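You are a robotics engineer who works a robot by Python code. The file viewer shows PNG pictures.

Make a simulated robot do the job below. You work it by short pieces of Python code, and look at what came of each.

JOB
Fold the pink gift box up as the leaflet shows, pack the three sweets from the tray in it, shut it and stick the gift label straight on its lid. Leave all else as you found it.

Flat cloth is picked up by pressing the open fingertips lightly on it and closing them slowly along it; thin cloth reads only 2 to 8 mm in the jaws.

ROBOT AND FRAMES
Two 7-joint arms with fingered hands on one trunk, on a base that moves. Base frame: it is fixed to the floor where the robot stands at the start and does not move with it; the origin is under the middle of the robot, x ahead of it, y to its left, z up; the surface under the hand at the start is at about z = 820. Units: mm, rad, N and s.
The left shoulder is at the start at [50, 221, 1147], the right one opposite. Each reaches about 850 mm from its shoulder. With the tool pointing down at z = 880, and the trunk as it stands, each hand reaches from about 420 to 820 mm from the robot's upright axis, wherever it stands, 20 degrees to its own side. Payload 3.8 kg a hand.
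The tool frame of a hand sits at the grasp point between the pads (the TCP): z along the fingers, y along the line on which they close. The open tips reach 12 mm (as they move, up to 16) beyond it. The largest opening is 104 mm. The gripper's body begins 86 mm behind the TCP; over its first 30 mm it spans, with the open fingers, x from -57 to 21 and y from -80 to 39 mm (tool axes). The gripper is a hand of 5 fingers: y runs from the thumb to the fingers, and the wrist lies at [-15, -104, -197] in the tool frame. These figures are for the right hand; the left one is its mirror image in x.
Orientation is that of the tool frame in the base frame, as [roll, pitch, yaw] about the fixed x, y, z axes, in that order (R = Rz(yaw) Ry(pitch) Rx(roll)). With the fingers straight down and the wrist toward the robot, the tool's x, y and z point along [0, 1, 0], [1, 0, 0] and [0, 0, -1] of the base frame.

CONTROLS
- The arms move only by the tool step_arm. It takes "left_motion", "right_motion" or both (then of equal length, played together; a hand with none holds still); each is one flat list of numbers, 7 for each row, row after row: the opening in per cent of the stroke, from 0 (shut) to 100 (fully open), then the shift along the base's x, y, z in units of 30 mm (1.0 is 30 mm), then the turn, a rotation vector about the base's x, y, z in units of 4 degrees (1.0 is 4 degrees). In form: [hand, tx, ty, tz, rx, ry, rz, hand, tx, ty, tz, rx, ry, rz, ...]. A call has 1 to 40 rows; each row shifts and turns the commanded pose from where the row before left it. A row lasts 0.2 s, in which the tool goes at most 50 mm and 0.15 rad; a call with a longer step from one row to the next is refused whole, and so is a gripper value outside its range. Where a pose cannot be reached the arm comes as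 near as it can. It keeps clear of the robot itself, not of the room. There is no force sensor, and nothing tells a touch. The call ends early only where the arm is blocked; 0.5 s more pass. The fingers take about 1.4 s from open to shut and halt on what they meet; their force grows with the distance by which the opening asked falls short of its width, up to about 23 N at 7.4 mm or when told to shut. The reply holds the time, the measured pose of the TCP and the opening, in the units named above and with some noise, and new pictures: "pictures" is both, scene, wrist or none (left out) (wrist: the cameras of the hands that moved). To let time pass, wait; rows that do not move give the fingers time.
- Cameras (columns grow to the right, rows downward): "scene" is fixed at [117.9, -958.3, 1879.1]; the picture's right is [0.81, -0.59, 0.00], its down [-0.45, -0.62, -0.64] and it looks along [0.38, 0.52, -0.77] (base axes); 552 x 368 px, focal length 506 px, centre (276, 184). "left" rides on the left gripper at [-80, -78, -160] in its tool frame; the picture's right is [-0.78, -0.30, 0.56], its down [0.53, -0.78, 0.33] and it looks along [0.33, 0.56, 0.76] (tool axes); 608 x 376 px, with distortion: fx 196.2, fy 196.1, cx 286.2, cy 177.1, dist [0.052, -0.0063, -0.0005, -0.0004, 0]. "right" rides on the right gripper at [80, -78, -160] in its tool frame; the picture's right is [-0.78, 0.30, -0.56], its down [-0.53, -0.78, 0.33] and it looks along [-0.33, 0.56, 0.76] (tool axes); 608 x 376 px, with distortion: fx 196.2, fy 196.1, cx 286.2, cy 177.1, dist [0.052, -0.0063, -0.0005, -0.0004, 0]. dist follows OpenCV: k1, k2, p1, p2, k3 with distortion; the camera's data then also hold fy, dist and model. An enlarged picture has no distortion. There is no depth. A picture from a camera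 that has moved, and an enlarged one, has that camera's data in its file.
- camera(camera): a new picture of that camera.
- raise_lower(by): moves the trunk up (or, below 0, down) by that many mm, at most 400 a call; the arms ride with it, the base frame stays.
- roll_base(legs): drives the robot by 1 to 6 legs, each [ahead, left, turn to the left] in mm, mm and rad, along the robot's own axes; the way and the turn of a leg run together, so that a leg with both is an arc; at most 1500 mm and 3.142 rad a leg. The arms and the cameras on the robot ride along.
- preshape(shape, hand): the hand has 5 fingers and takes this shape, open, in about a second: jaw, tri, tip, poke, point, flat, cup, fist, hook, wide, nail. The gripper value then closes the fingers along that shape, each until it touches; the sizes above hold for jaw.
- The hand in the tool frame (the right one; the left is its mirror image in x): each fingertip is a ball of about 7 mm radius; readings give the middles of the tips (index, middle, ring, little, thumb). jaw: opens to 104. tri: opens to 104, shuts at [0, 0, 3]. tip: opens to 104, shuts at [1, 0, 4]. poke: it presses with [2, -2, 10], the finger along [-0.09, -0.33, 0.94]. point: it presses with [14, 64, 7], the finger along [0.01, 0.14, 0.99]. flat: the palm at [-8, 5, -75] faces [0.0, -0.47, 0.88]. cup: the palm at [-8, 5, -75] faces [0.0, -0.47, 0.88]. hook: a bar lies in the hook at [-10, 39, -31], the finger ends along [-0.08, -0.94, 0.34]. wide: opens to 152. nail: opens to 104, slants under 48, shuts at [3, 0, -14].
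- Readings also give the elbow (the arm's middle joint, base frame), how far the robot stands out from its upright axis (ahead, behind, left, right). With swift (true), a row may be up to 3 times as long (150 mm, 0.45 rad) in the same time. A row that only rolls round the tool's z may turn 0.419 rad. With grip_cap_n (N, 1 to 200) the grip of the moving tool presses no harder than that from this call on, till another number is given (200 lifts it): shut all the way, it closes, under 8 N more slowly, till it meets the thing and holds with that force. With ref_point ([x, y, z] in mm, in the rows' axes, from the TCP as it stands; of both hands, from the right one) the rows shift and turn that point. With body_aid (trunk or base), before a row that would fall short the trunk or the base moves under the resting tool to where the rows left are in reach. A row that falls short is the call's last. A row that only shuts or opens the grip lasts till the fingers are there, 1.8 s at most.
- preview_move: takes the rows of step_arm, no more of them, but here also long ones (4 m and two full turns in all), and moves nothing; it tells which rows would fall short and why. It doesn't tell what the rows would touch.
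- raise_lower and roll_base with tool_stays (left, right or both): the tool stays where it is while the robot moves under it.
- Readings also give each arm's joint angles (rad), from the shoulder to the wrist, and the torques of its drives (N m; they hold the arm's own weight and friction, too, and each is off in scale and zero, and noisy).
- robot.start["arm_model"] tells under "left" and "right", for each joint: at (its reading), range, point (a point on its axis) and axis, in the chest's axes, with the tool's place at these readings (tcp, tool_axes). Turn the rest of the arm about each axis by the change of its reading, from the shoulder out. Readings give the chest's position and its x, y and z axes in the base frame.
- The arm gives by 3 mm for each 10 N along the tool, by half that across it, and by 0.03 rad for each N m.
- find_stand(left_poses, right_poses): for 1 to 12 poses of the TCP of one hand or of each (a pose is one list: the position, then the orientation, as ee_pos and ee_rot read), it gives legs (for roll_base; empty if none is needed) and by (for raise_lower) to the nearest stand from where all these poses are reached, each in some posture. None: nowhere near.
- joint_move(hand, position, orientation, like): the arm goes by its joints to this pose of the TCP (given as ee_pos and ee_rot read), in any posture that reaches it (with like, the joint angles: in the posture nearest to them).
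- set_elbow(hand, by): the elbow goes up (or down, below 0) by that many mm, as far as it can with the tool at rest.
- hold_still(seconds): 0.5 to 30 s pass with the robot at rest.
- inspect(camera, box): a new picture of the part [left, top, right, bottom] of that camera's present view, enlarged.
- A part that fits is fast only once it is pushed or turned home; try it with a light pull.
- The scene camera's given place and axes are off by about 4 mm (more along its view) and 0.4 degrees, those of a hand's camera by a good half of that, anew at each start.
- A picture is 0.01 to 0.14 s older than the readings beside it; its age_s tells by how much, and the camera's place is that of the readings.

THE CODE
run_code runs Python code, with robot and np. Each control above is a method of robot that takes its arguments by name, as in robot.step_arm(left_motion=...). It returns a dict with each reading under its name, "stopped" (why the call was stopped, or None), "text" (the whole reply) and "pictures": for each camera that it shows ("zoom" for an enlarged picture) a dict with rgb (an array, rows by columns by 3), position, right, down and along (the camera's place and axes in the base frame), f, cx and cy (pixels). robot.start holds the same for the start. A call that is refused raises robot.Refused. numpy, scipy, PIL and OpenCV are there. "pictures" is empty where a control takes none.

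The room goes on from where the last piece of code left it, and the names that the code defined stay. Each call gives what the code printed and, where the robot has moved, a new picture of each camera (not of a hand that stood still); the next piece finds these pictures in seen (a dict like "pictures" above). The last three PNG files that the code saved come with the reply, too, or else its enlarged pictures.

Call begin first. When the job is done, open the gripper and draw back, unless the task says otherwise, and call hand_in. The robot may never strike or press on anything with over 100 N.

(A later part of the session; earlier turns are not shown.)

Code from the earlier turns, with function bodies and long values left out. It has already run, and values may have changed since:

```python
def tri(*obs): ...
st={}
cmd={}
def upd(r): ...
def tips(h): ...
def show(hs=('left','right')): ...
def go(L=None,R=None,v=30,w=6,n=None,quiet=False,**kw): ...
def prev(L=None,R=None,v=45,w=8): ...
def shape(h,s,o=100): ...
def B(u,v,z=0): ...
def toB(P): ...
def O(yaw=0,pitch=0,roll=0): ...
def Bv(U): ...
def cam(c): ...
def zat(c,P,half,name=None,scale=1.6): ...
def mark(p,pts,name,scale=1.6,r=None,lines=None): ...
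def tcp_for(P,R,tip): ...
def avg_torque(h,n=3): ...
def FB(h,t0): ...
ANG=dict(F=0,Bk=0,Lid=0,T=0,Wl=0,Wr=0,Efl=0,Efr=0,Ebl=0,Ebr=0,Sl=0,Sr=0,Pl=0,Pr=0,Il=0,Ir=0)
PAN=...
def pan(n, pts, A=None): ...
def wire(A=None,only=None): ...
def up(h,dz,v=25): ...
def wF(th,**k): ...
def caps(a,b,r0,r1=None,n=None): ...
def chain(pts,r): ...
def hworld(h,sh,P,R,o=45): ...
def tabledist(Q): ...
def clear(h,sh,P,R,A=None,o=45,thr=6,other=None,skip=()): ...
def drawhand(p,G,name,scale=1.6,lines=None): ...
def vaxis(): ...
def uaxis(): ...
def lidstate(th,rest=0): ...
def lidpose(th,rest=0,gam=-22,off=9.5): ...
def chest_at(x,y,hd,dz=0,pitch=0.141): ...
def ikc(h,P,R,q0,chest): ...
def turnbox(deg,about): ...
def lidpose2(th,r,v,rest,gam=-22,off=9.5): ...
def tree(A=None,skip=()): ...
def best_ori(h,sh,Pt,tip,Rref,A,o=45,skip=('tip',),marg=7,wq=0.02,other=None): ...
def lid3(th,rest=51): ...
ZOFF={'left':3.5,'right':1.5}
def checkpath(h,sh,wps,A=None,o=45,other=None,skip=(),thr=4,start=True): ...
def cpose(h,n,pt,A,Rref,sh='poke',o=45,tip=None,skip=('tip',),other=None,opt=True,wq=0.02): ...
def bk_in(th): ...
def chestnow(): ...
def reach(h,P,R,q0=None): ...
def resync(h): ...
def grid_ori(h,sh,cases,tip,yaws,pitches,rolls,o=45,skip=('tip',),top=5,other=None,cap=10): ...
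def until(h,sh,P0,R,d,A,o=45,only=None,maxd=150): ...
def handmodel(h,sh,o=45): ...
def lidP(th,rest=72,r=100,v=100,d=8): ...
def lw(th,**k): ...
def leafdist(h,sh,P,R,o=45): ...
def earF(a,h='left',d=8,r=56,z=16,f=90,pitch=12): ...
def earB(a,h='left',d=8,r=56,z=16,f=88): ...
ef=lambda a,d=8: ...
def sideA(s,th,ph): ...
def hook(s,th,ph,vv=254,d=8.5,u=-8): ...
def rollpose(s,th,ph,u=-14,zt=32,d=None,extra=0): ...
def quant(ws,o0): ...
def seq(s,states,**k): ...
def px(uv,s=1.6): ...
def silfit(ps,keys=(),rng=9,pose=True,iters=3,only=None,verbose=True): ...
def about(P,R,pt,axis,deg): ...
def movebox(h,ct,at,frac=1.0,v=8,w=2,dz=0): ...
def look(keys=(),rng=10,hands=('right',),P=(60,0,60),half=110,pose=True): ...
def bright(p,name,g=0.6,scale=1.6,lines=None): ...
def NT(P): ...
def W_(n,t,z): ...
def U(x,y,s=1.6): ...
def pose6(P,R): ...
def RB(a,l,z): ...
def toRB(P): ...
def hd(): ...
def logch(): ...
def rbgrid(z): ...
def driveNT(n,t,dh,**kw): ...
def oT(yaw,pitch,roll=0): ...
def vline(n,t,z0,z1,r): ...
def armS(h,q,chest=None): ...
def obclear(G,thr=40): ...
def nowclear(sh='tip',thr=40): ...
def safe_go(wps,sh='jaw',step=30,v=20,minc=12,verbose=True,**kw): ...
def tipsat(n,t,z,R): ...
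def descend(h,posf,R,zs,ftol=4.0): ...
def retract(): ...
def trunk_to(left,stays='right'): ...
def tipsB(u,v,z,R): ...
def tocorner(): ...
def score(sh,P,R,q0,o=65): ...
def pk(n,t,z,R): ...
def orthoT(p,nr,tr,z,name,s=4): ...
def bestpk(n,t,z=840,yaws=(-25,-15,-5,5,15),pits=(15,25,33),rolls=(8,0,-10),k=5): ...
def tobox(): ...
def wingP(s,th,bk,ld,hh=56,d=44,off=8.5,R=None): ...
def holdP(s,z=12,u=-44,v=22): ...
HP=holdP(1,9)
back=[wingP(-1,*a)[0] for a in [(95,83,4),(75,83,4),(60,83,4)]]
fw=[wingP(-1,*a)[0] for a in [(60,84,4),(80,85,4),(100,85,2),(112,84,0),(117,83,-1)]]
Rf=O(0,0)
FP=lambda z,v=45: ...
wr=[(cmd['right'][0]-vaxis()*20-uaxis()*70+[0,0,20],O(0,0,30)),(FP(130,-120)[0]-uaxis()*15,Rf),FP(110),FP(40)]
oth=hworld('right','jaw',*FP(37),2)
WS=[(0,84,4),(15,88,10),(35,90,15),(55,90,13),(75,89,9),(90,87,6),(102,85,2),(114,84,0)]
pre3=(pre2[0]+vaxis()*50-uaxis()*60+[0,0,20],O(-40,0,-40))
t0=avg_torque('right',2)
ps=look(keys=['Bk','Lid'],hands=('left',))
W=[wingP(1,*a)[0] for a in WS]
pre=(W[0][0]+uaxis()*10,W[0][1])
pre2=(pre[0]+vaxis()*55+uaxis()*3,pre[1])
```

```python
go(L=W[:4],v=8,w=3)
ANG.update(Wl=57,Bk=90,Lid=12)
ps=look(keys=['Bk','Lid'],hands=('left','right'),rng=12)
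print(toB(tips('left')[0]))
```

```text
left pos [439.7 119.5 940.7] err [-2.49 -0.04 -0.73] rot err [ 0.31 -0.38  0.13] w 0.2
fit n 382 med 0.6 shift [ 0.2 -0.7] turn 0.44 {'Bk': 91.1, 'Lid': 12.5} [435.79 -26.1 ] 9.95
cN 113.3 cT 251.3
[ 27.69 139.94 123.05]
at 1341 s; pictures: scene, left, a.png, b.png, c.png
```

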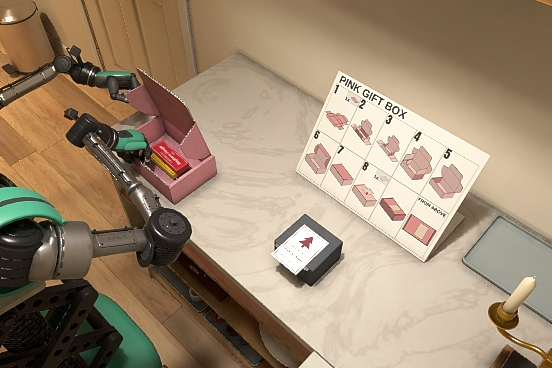

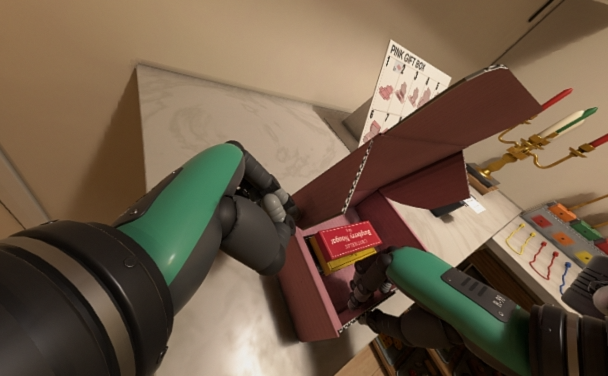

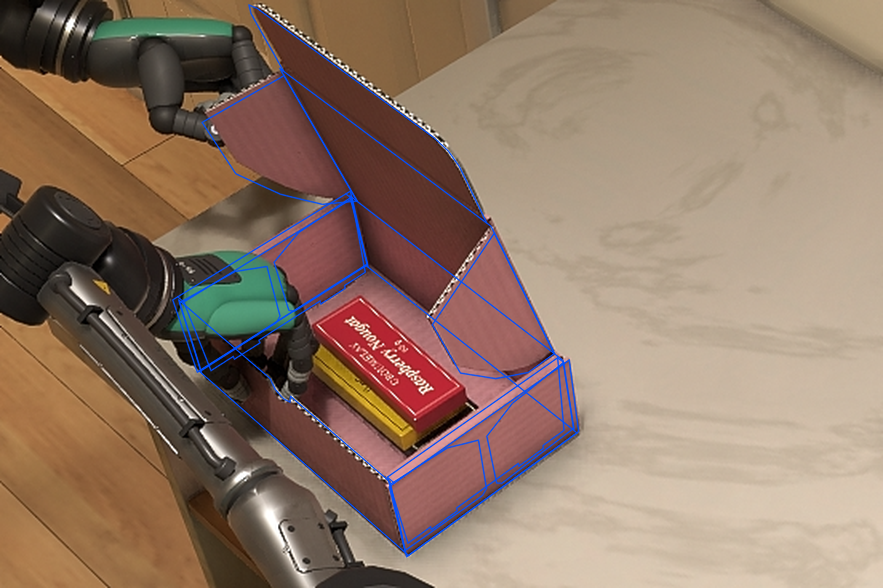

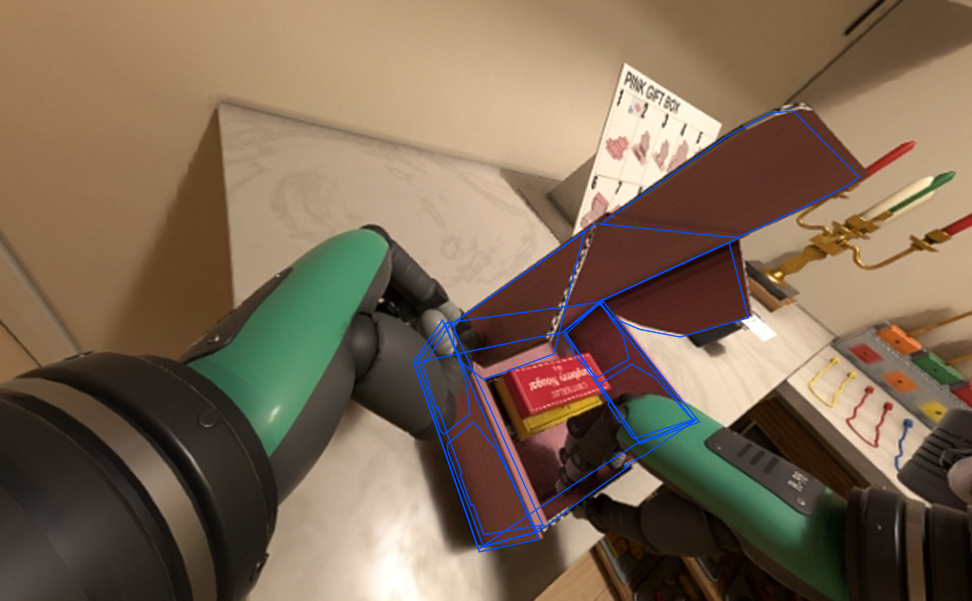

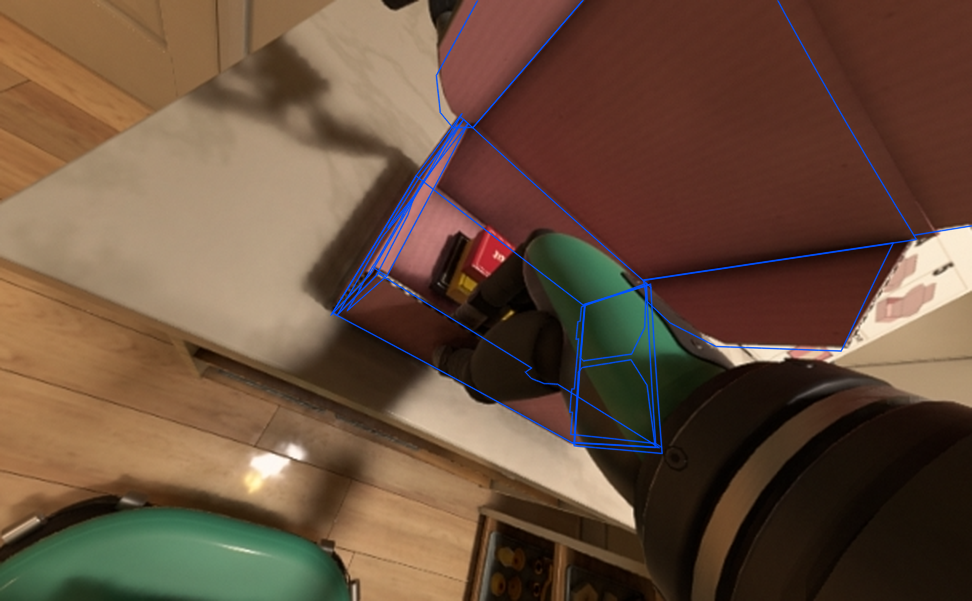

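```python
WS[-1]=(116,84,0)
W=[wingP(1,*a)[0] for a in WS]
go(L=W[4:],v=7,w=3)
ANG.update(Wl=116,Bk=85,Lid=2)
mark(zat('scene',B(60,40,140),70),[],'c.png',lines=wire(only=['Wl','Lid']))
back=[wingP(1,*a)[0] for a in [(95,84,4),(75,84,4),(60,84,4)]]
go(L=back+[(back[-1][0]+vaxis()*40,back[-1][1])],v=12,quiet=True)
ANG.update(Wl=85,Bk=85,Lid=4)
ps=[zat('scene',B(60,40,140),70),cam('left'),cam('right')]
silfit(ps,keys=['Bk','Lid','Wl','Wr'])
mark(ps[0],[],'a.png',lines=wire(only=['Wl','Wr','Lid'])); mark(ps[1],[],'b.png',lines=wire(only=['Wl','Wr','Lid']))
```

```text
left pos [458.8  76.9 952.8] err [-2.25  0.17 -0.9 ] rot err [ 0.29 -0.28  0.05] w 0.2
fit n 397 med 1.02 shift [-0.1 -3.1] turn -1.28 {'Bk': 89.3, 'Lid': 1.5, 'Wl': 73.4, 'Wr': 92.5} [436.21 -29.14] 8.67
at 1346 s; pictures: scene, left, c.png, a.png, b.png
```

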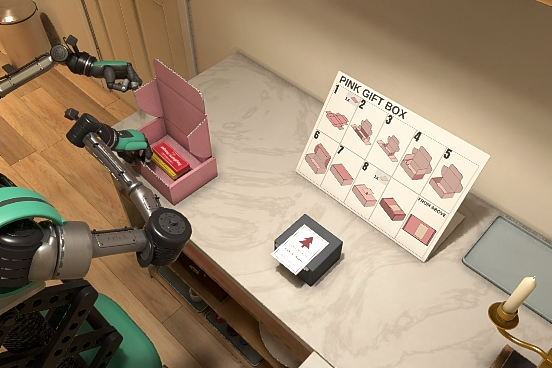

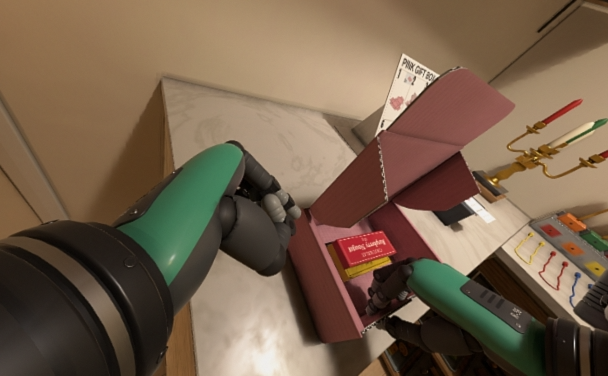

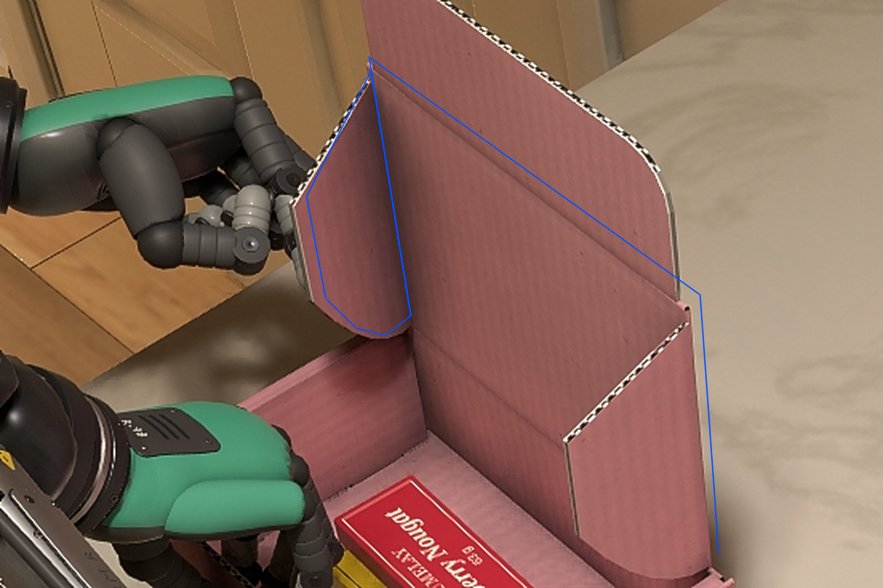

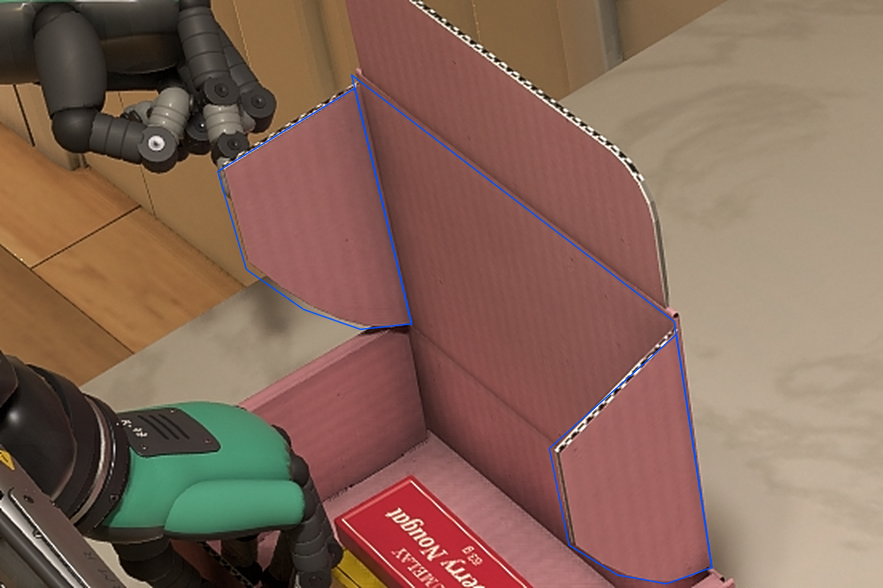

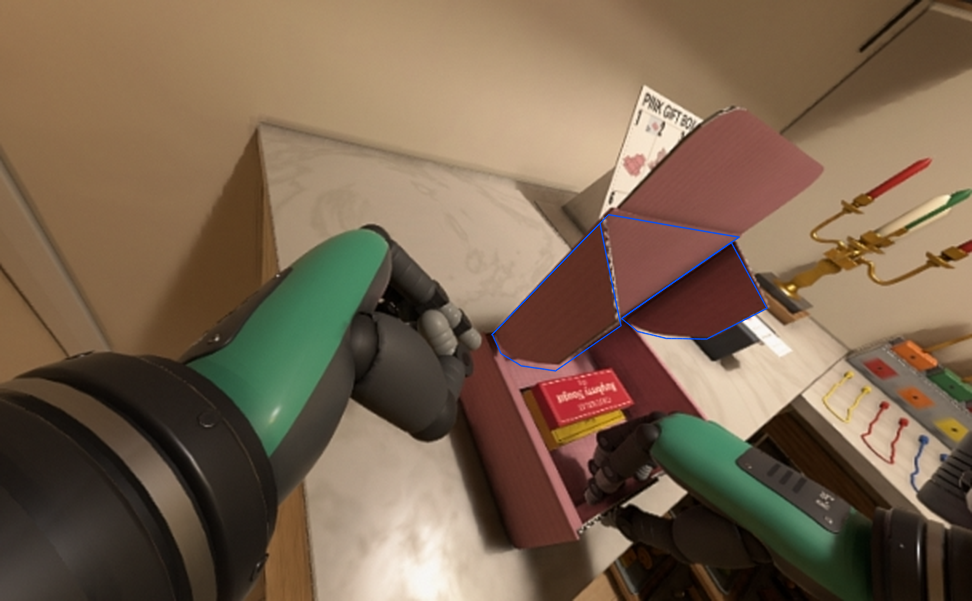

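```python
fw=[wingP(1,*a)[0] for a in [(60,88,3),(80,88,3),(100,87,2),(112,86,1),(120,86,0)]]
go(L=fw[:2],v=12,quiet=True); go(L=fw[2:],v=6,w=3,quiet=True)
print(toB(tips('left')[0]))
ANG.update(Wl=118); mark(zat('scene',B(60,40,140),70),[],'c.png',lines=wire(only=['Wl','Lid']))
back=[wingP(1,*a)[0] for a in [(95,88,3),(75,88,3),(60,88,3)]]
go(L=back+[(back[-1][0]+vaxis()*40,back[-1][1])],v=12,quiet=True)
ANG.update(Wl=85,Wr=88)
ps=[zat('scene',B(60,40,140),70),cam('left'),cam('right')]
silfit(ps,keys=['Bk','Lid','Wl','Wr'])
mark(ps[0],[],'a.png',lines=wire(only=['Wl','Wr','Lid'])); mark(ps[1],[],'b.png',lines=wire(only=['Wl','Wr','Lid']))
```

```text
[ 38.01  90.96 134.71]
fit n 405 med 1.0 shift [-2.  -2.1] turn -2.2 {'Bk': 88.2, 'Lid': 2.7, 'Wl': 81.2, 'Wr': 90.7} [434.54 -31.5 ] 6.47
at 1352 s; pictures: scene, left, c.png, a.png, b.png
```

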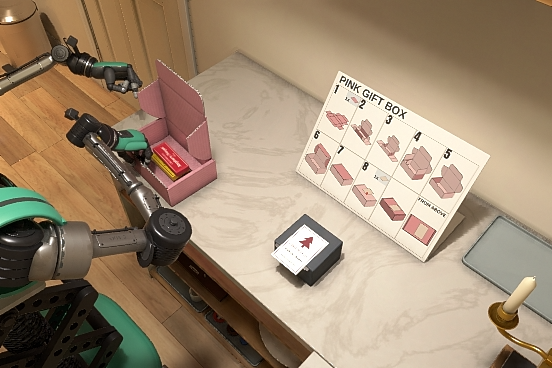

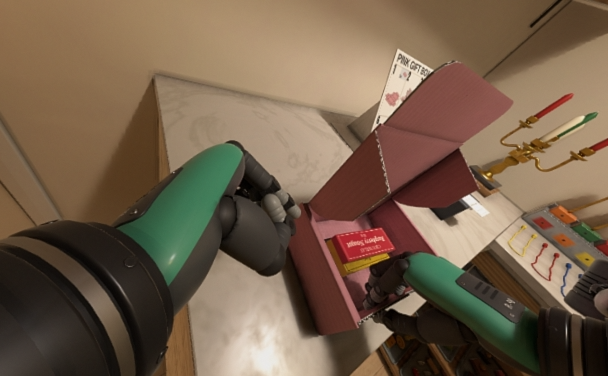

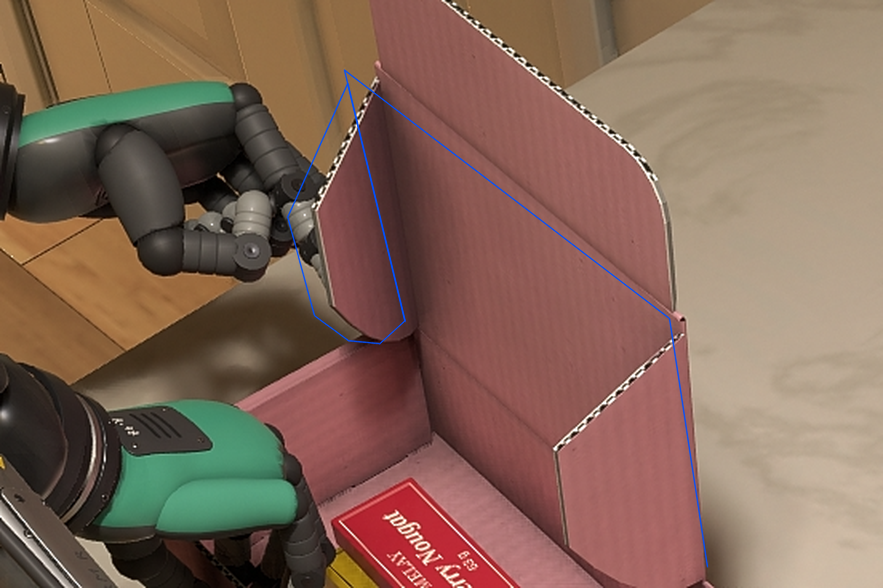

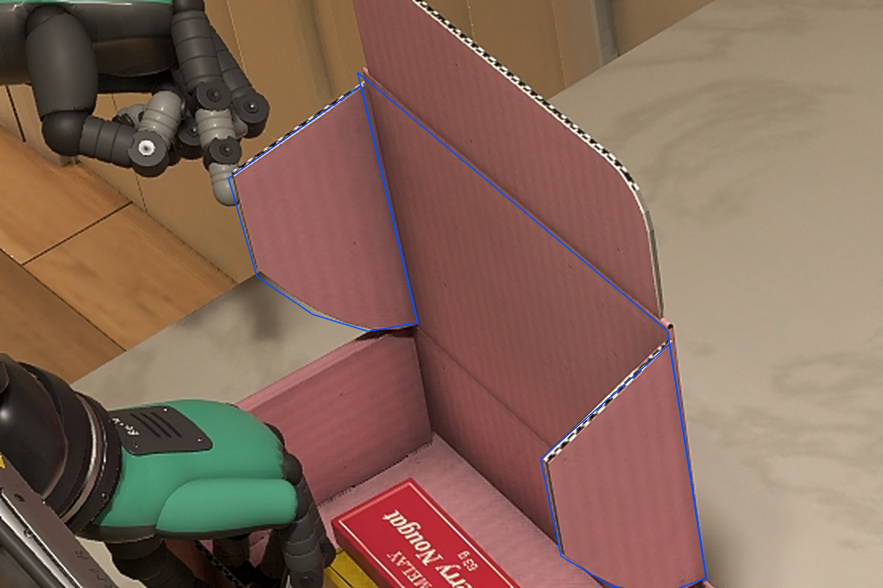

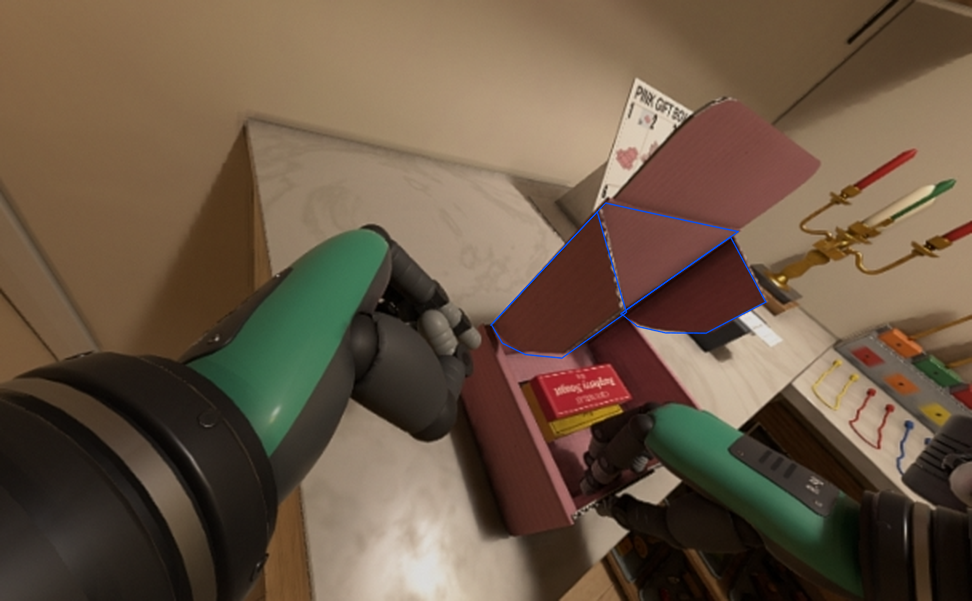

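```python
go(L=[(cmd['left'][0]+vaxis()*60+[0,0,20],None)],quiet=True)
go(R=[(None,None,24)],quiet=True); up('right',95,v=15)
go(R=[(cmd['right'][0]-uaxis()*20-vaxis()*40+[0,0,40],O(0,25))],quiet=True)
ps=look(keys=['Bk','Lid','T','Wl','Wr'],hands=('left','right'),P=(60,0,120))
def tuckP(th,bk,ld,pit,r=52,v=5):
    A={'T':th,'Bk':bk,'Lid':ld}; R=O(0,pit)
    return (tcp_for(Bv(pan('T',(290+r,v,0),A))+[0,0,ZOFF['right']],R,np.array([0,0,3.5])),R),A
TS=[(0,ANG['Bk'],ANG['Lid'],5),(4,90,10,18),(18,90,7,28),(32,90,4,38),(50,90,3,52),(70,90,3,68),(85,90,3,80),(98,90,3,88)]
for a in TS:
    (P,R),A=tuckP(*a); print(a,toB(P),clear('right','jaw',P,R,A,o=2,skip=('tip','ttip')),reach('right',P,R))
W=[tuckP(*a)[0] for a in TS]
```

```text
fit n 526 med 0.83 shift [ 0.4 -0.8] turn 0.3 {'Bk': 90.5, 'Lid': -0.1, 'T': 0.2, 'Wl': 79.1, 'Wr': 85.9} [435.57 -32.15] 6.64
cN 112.0 cT 257.2
(0, 90.47853785039518, -0.0948026284797716, 5) [ 71.28   5.   275.98] ['index:T 2'] (array([ 1.82,  0.38, -1.28,  1.64,  0.98, -1.66,  1.2 ]), np.float64(0.0))
(4, 90, 10, 18) [ 34.61   5.   272.06] ['index:T 3'] (array([ 1.85,  0.47, -1.38,  1.95,  0.8 , -1.67,  1.42]), np.float64(0.0))
(18, 90, 7, 28) [ 31.67   5.   269.47] ['index:T 4'] (array([ 1.87,  0.5 , -1.48,  2.07,  0.62, -1.67,  1.53]), np.float64(0.0))
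(32, 90, 4, 38) [ 29.66   5.   264.6 ] ['index:T 4'] (array([ 1.89,  0.5 , -1.61,  2.15,  0.42, -1.69,  1.65]), np.float64(0.0))
(50, 90, 3, 52) [ 20.16   5.   252.96] ['index:T 5'] (array([ 1.91,  0.46, -1.82,  2.23,  0.11, -1.79,  1.81]), np.float64(0.0))
(70, 90, 3, 68) [ 11.16   5.   235.4 ] [] (array([ 1.85,  0.37, -2.03,  2.19, -0.27, -1.96,  1.91]), np.float64(0.0))
(85, 90, 3, 80) [  8.63   5.   220.8 ] ['thumb:T 6'] (array([ 1.6 ,  0.39, -2.  ,  2.08, -0.73, -1.96,  1.78]), np.float64(0.0))
(98, 90, 3, 88) [  9.54   5.   208.12] ['thumb:T 5'] (array([ 1.5 ,  0.38, -2.02,  1.97, -0.95, -1.96,  1.79]), np.float64(0.0))
at 1358 s; pictures: scene, right, left, a.png, b.png, c.png
```

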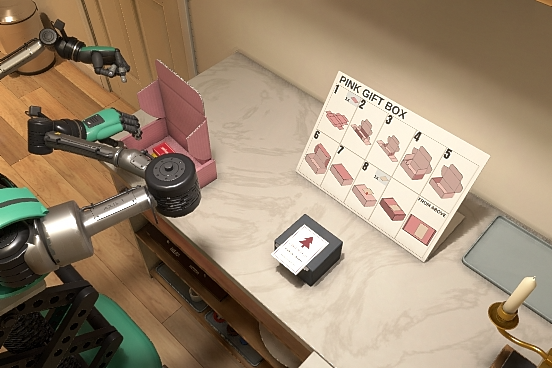

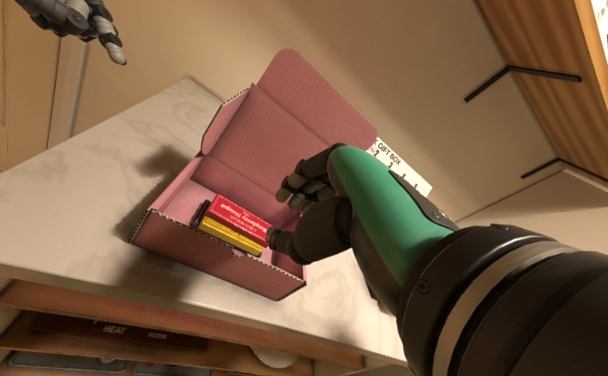

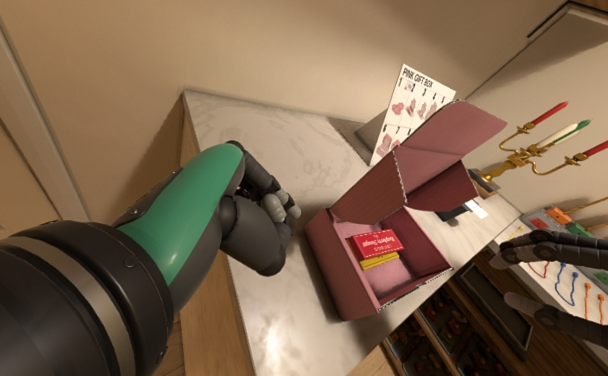

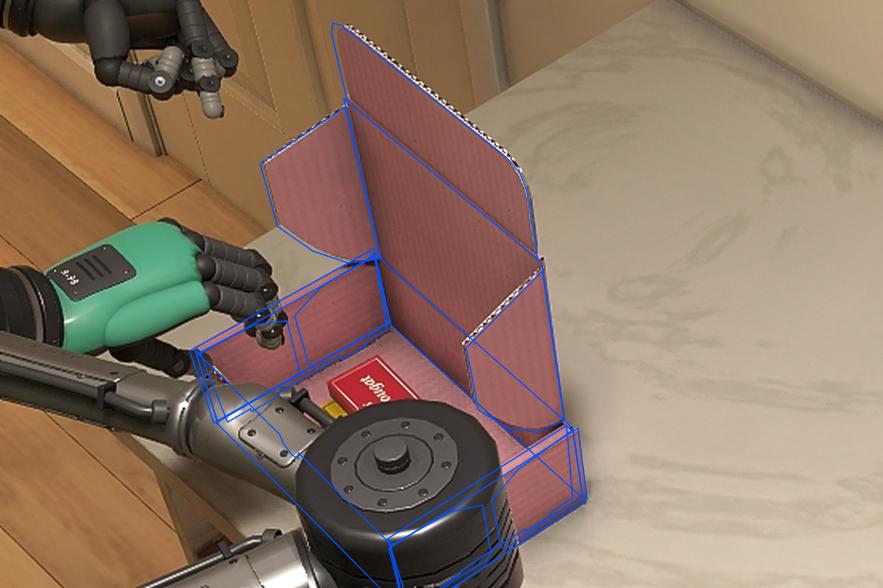

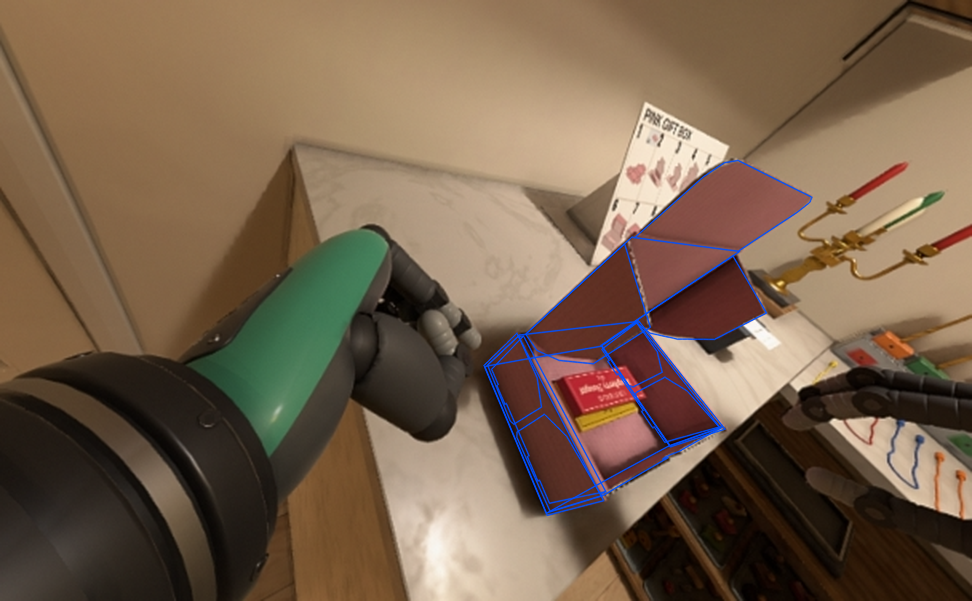

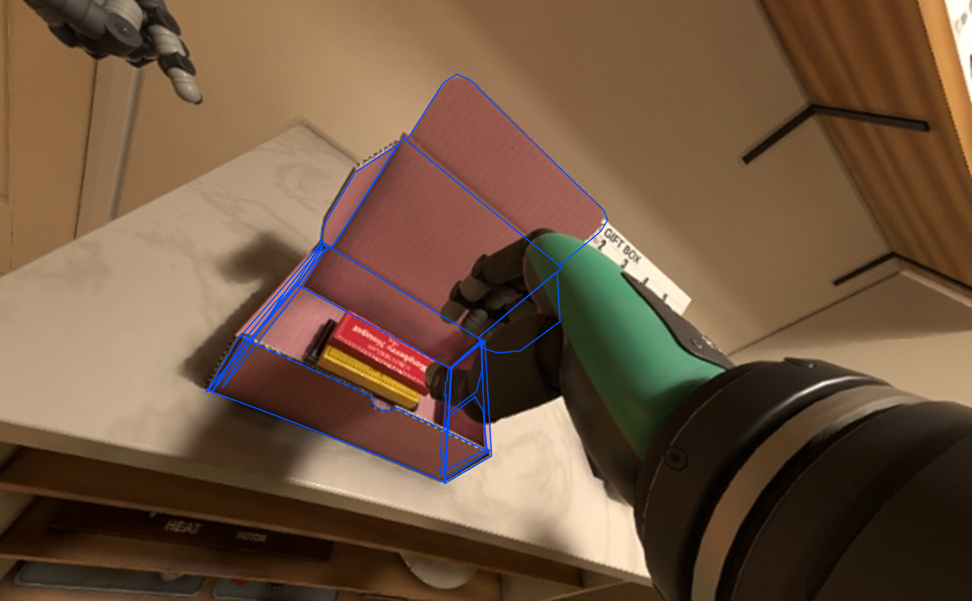

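```python
PAN['T']=('Lid',0,290,[(290,101),(342,101),(353,96),(357,85),(357,-85),(353,-96),(342,-101),(290,-101)])
PAN['Lid']=('Bk',0,145.5,[(145.5,105),(290,105),(290,-105),(145.5,-105)])
ANG.update(Wl=81,Wr=87)
TS=[(0,90,0,8),(4,90,9,18),(18,90,7,26),(32,90,4,36),(50,90,3,48),(70,90,3,63),(85,90,3,75),(98,90,3,84)]
W=[tuckP(*a,r=49)[0] for a in TS]
ap=[(B(-40,-10,300),O(0,25)),(B(40,5,325),O(0,12)),(W[0][0]+[0,0,45],W[0][1]),W[0]]
checkpath('right','jaw',ap,o=24,skip=('tip','ttip')); prev(R=ap+W[1:])
print(st['right_joint angles'],NT(st['right_elbow']))
```

```text
path right clear
every row is in reach
right fingertips at the last pose, as now bent (base frame): [[454.0, -19.0, 1049.0], [456.0, -36.0, 1049.0], [453.0, -52.0, 1049.0], [444.0, -70.0, 1052.0], [449.0, -26.0, 1009.0]]
[1.745, 0.394, -1.613, 2.377, 0.545, -1.967, 1.847] [ 257. -408. 1145.]
at 1358 s; pictures: scene
```

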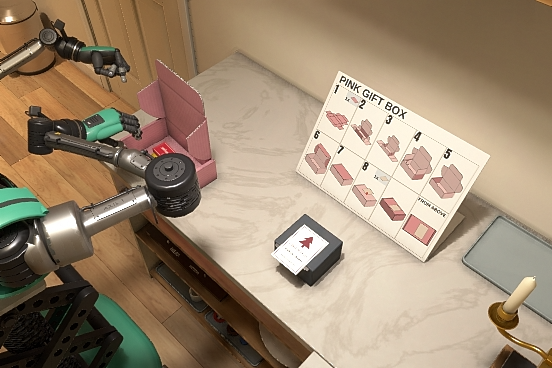

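```python
go(R=ap[:3],quiet=True); show(['right'])
go(R=[ap[3]],v=12,quiet=True)
print(toB(tips('right'))[[0,1,4]])
go(R=[(None,None,0)],quiet=True,grip_cap_n=16); upd(robot.hold_still(seconds=0.5))
print(st['right_gripper_width'],toB(tips('right'))[[0,1,4]])
go(R=W[1:2],v=6,w=3,quiet=True)
mark(cam('left'),[],'c.png',lines=wire(tuckP(*TS[1])[1],only=['T','Lid','base']))
go(R=W[2:4],v=2,w=3)
ANG.update(tuckP(*TS[3])[1])
ps=look(keys=['Lid','T'],hands=('left',),P=(40,0,160),rng=12)
```

```text
right pos [ 504.6  -17.4 1135.2] err [-2.91  1.34 -0.77] rot err [-0.2   0.21 -0.16] w 24.9
[[ 90.74  11.39 271.  ]
 [ 91.2   -5.81 270.89]
 [ 50.94   5.23 265.9 ]]
0.0 [[ 76.19  10.52 268.6 ]
 [ 77.02  -5.78 269.94]
 [ 64.82   6.22 268.39]]
right pos [ 465.9  -23.7 1084.1] err [-1.43 -0.28  3.48] rot err [-0.29  0.01  0.19] w 0.0
fit n 346 med 1.18 shift [ 0.5 -0.1] turn -0.36 {'Lid': 8.3, 'T': 18.3} [435.31 -31.03] 4.19
cN 111.9 cT 256.0
at 1367 s; pictures: scene, right, c.png, a.png, b.png
```

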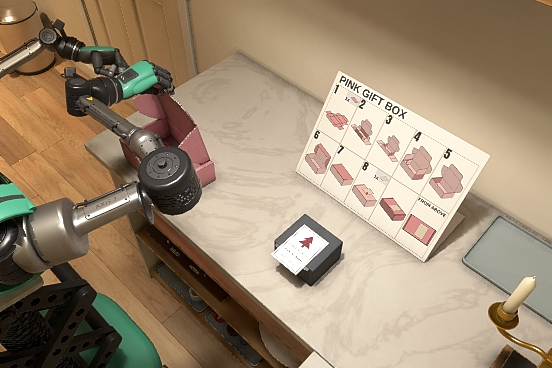

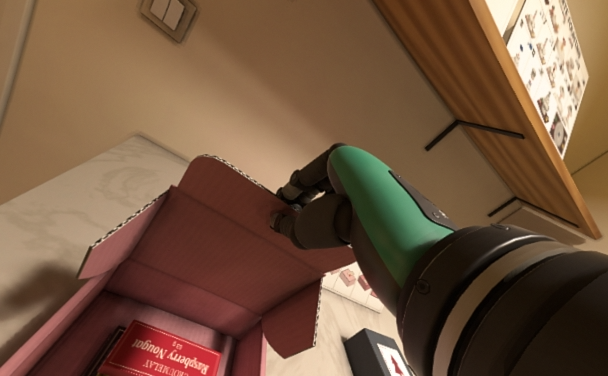

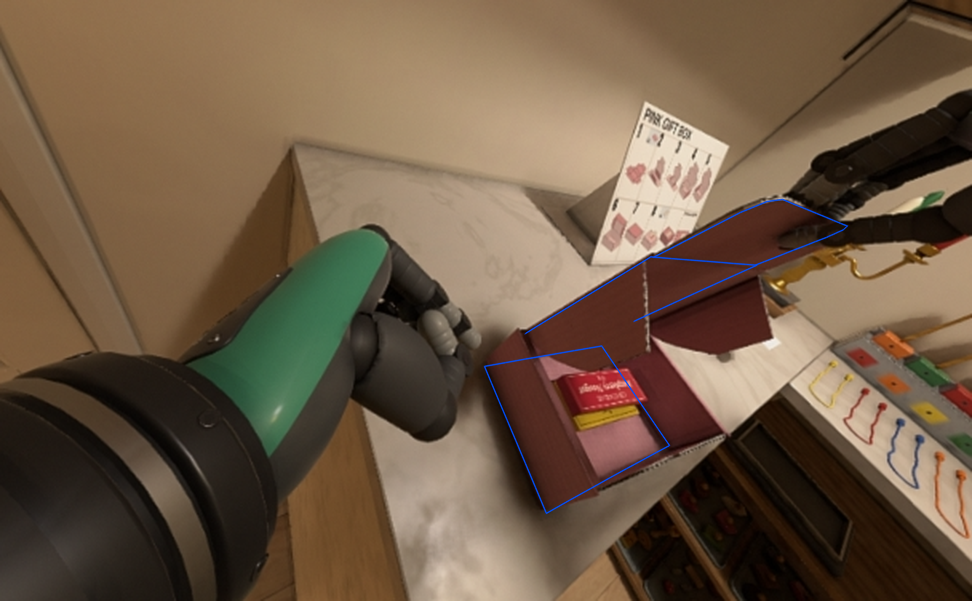

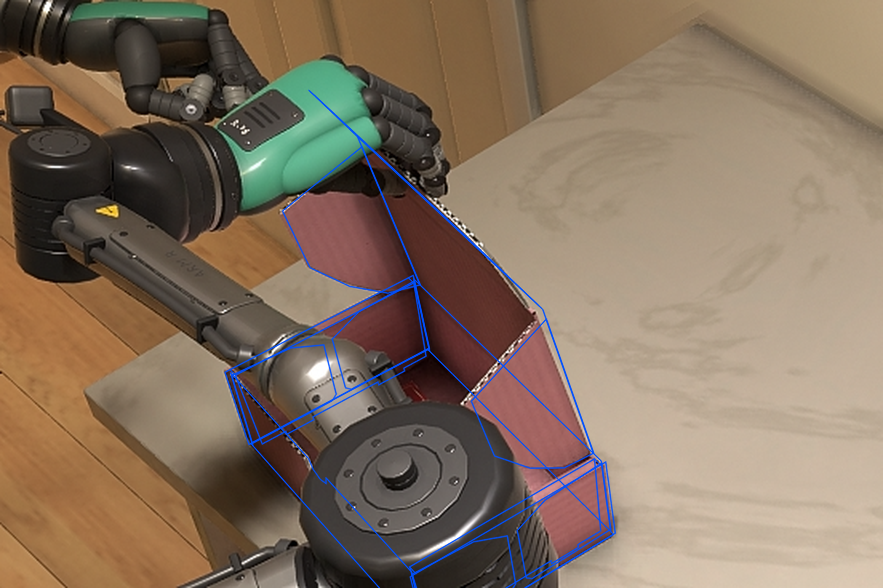

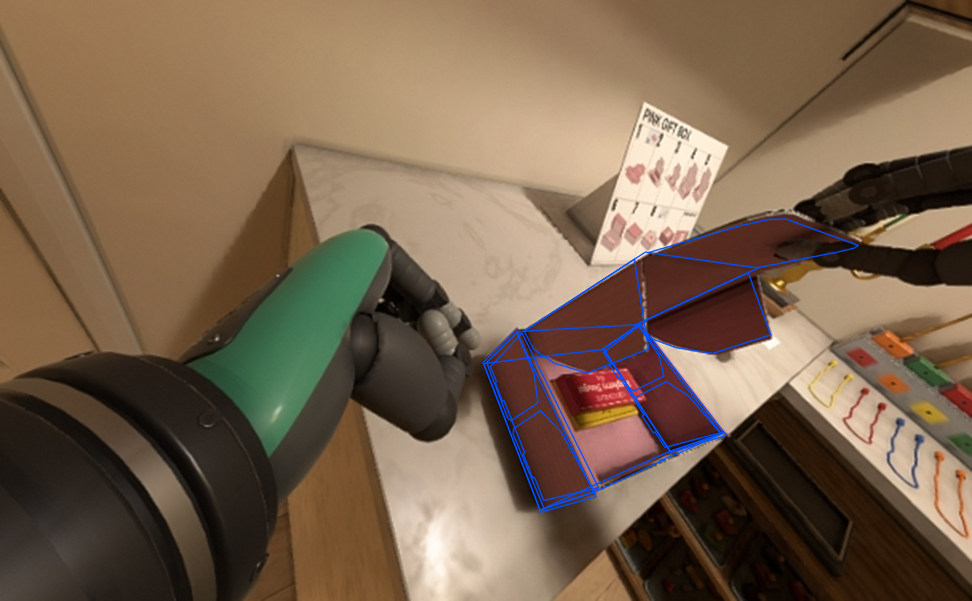

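```python
go(R=W[4:6],v=4,w=3)
ANG.update(T=64,Lid=5)
ps=look(keys=['Lid','T','Bk'],hands=('left',),P=(40,0,160),rng=12)
print(toB(tips('right'))[[0,1,4]],st['right_joint angles'])
```

```text
right pos [ 448.   -24.8 1059. ] err [-2.84  0.54  4.78] rot err [ 0.15 -0.27  0.02] w 0.0
fit n 428 med 0.64 shift [0.8 0.1] turn 0.06 {'Lid': 2.1, 'T': 60.8, 'Bk': 92.2} [435.58 -30.92] 3.81
cN 112.2 cT 256.0
[[ 18.47   9.36 244.88]
 [ 19.43  -5.52 245.97]
 [ 12.65   5.18 234.25]] [1.813, 0.393, -1.977, 2.183, -0.209, -1.892, 1.89]
at 1370 s; pictures: scene, right, a.png, b.png
```

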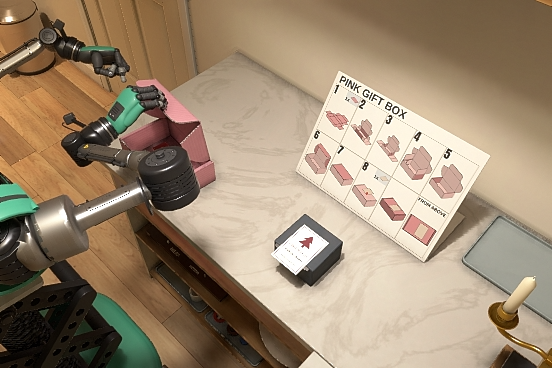

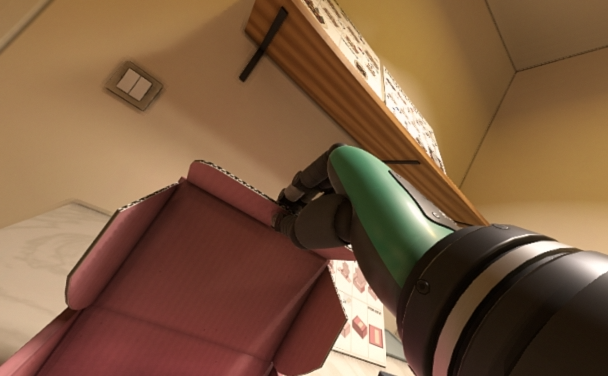

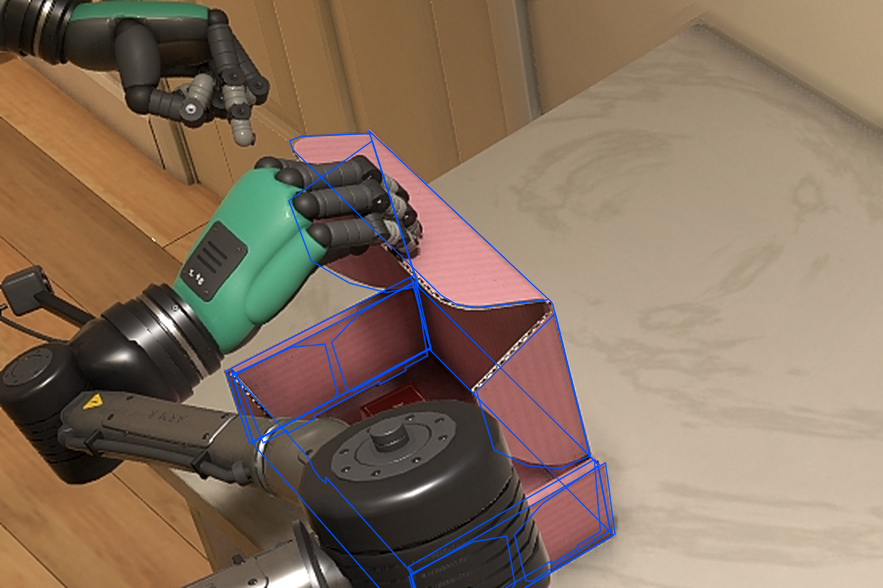

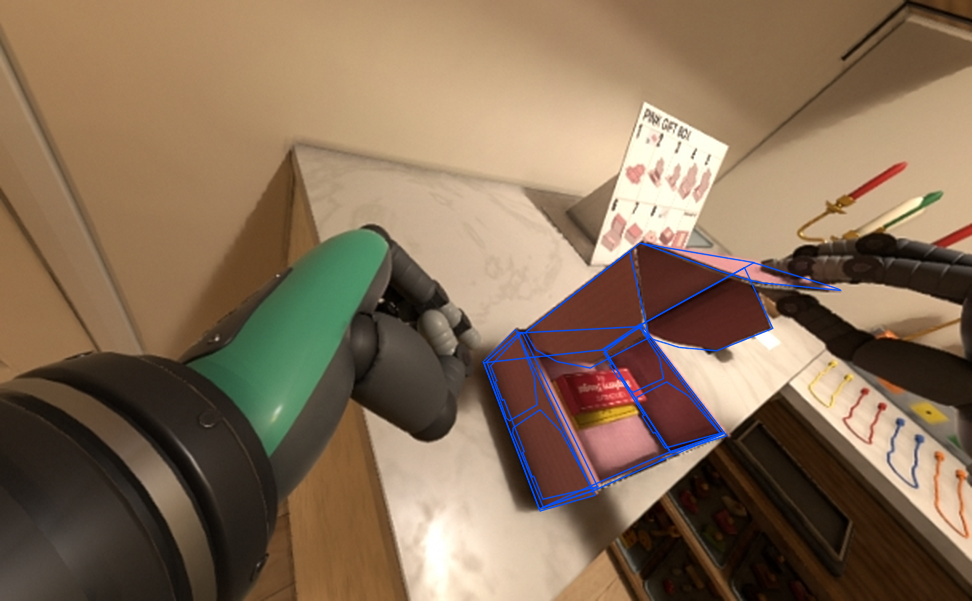

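```python
go(R=W[6:],v=4,w=3)
ANG.update(T=90,Lid=3,Bk=91)
ps=look(keys=['Lid','T','Bk'],hands=('left',),P=(40,0,160),rng=12)
print(toB(tips('right'))[[0,1,4]],st['right_joint angles'])
```

```text
right pos [ 445.1  -24.3 1033.3] err [-4.15  1.23  3.98] rot err [ 0.14 -0.24  0.13] w 0.0
fit n 406 med 1.07 shift [0.1 0.2] turn 0.07 {'Lid': 1.4, 'T': 95.2, 'Bk': 91.9} [435.25 -30.68] 3.95
cN 111.9 cT 255.7
[[ 14.17   9.67 221.03]
 [ 14.72  -5.22 222.12]
 [ 12.41   5.51 207.45]] [1.616, 0.323, -2.119, 1.979, -0.752, -2.012, 1.892]
at 1371 s; pictures: scene, right, a.png, b.png
```

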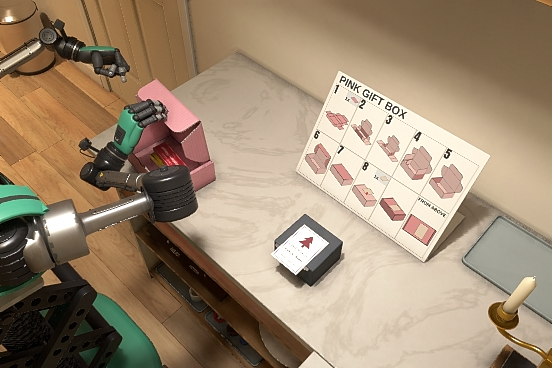

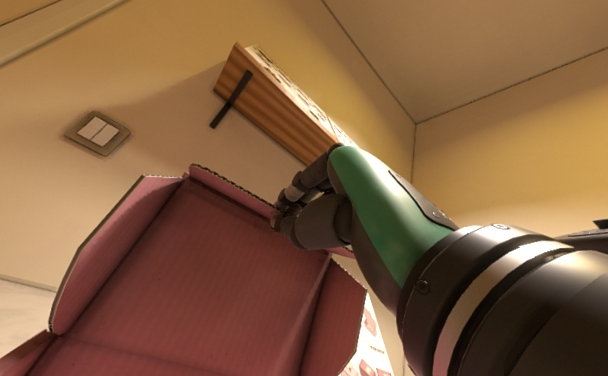

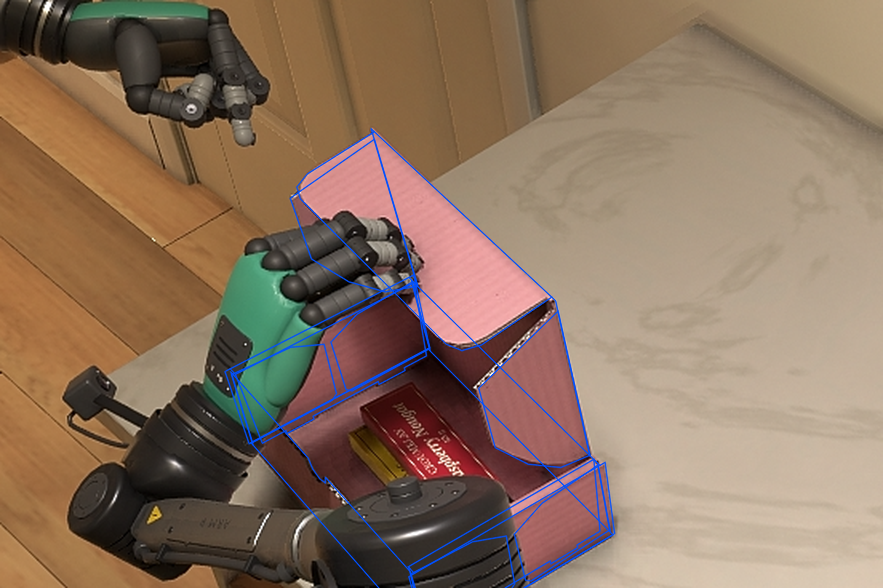

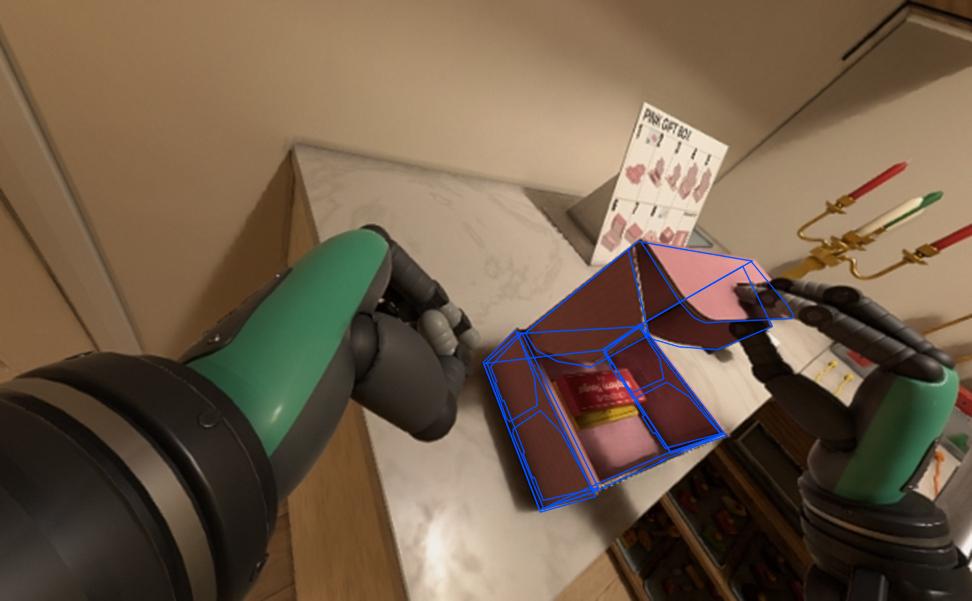

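```python
go(R=[W[6],W[5]],v=6,w=4,quiet=True)
go(R=[(None,None,30)],quiet=True); upd(robot.hold_still(seconds=0.5))
P,R=cmd['right'][:2]
go(R=[(P-R.apply([0,0,50]),R)],v=12,quiet=True)
go(R=[(B(-70,-60,300),O(0,30))],quiet=True)
ANG.update(T=63,Lid=2,Bk=91)
ps=look(keys=['Lid','T','Bk','Wl','Wr'],hands=('left','right'),P=(40,0,160),rng=12)
```

```text
fit n 687 med 0.71 shift [-1.5 -0.2] turn -0.46 {'Lid': 0.8, 'T': 59.0, 'Bk': 90.9, 'Wl': 80.0, 'Wr': 91.6} [433.88 -31.85] 3.61
cN 110.4 cT 256.6
at 1378 s; pictures: scene, right, a.png, b.png, c.png
```

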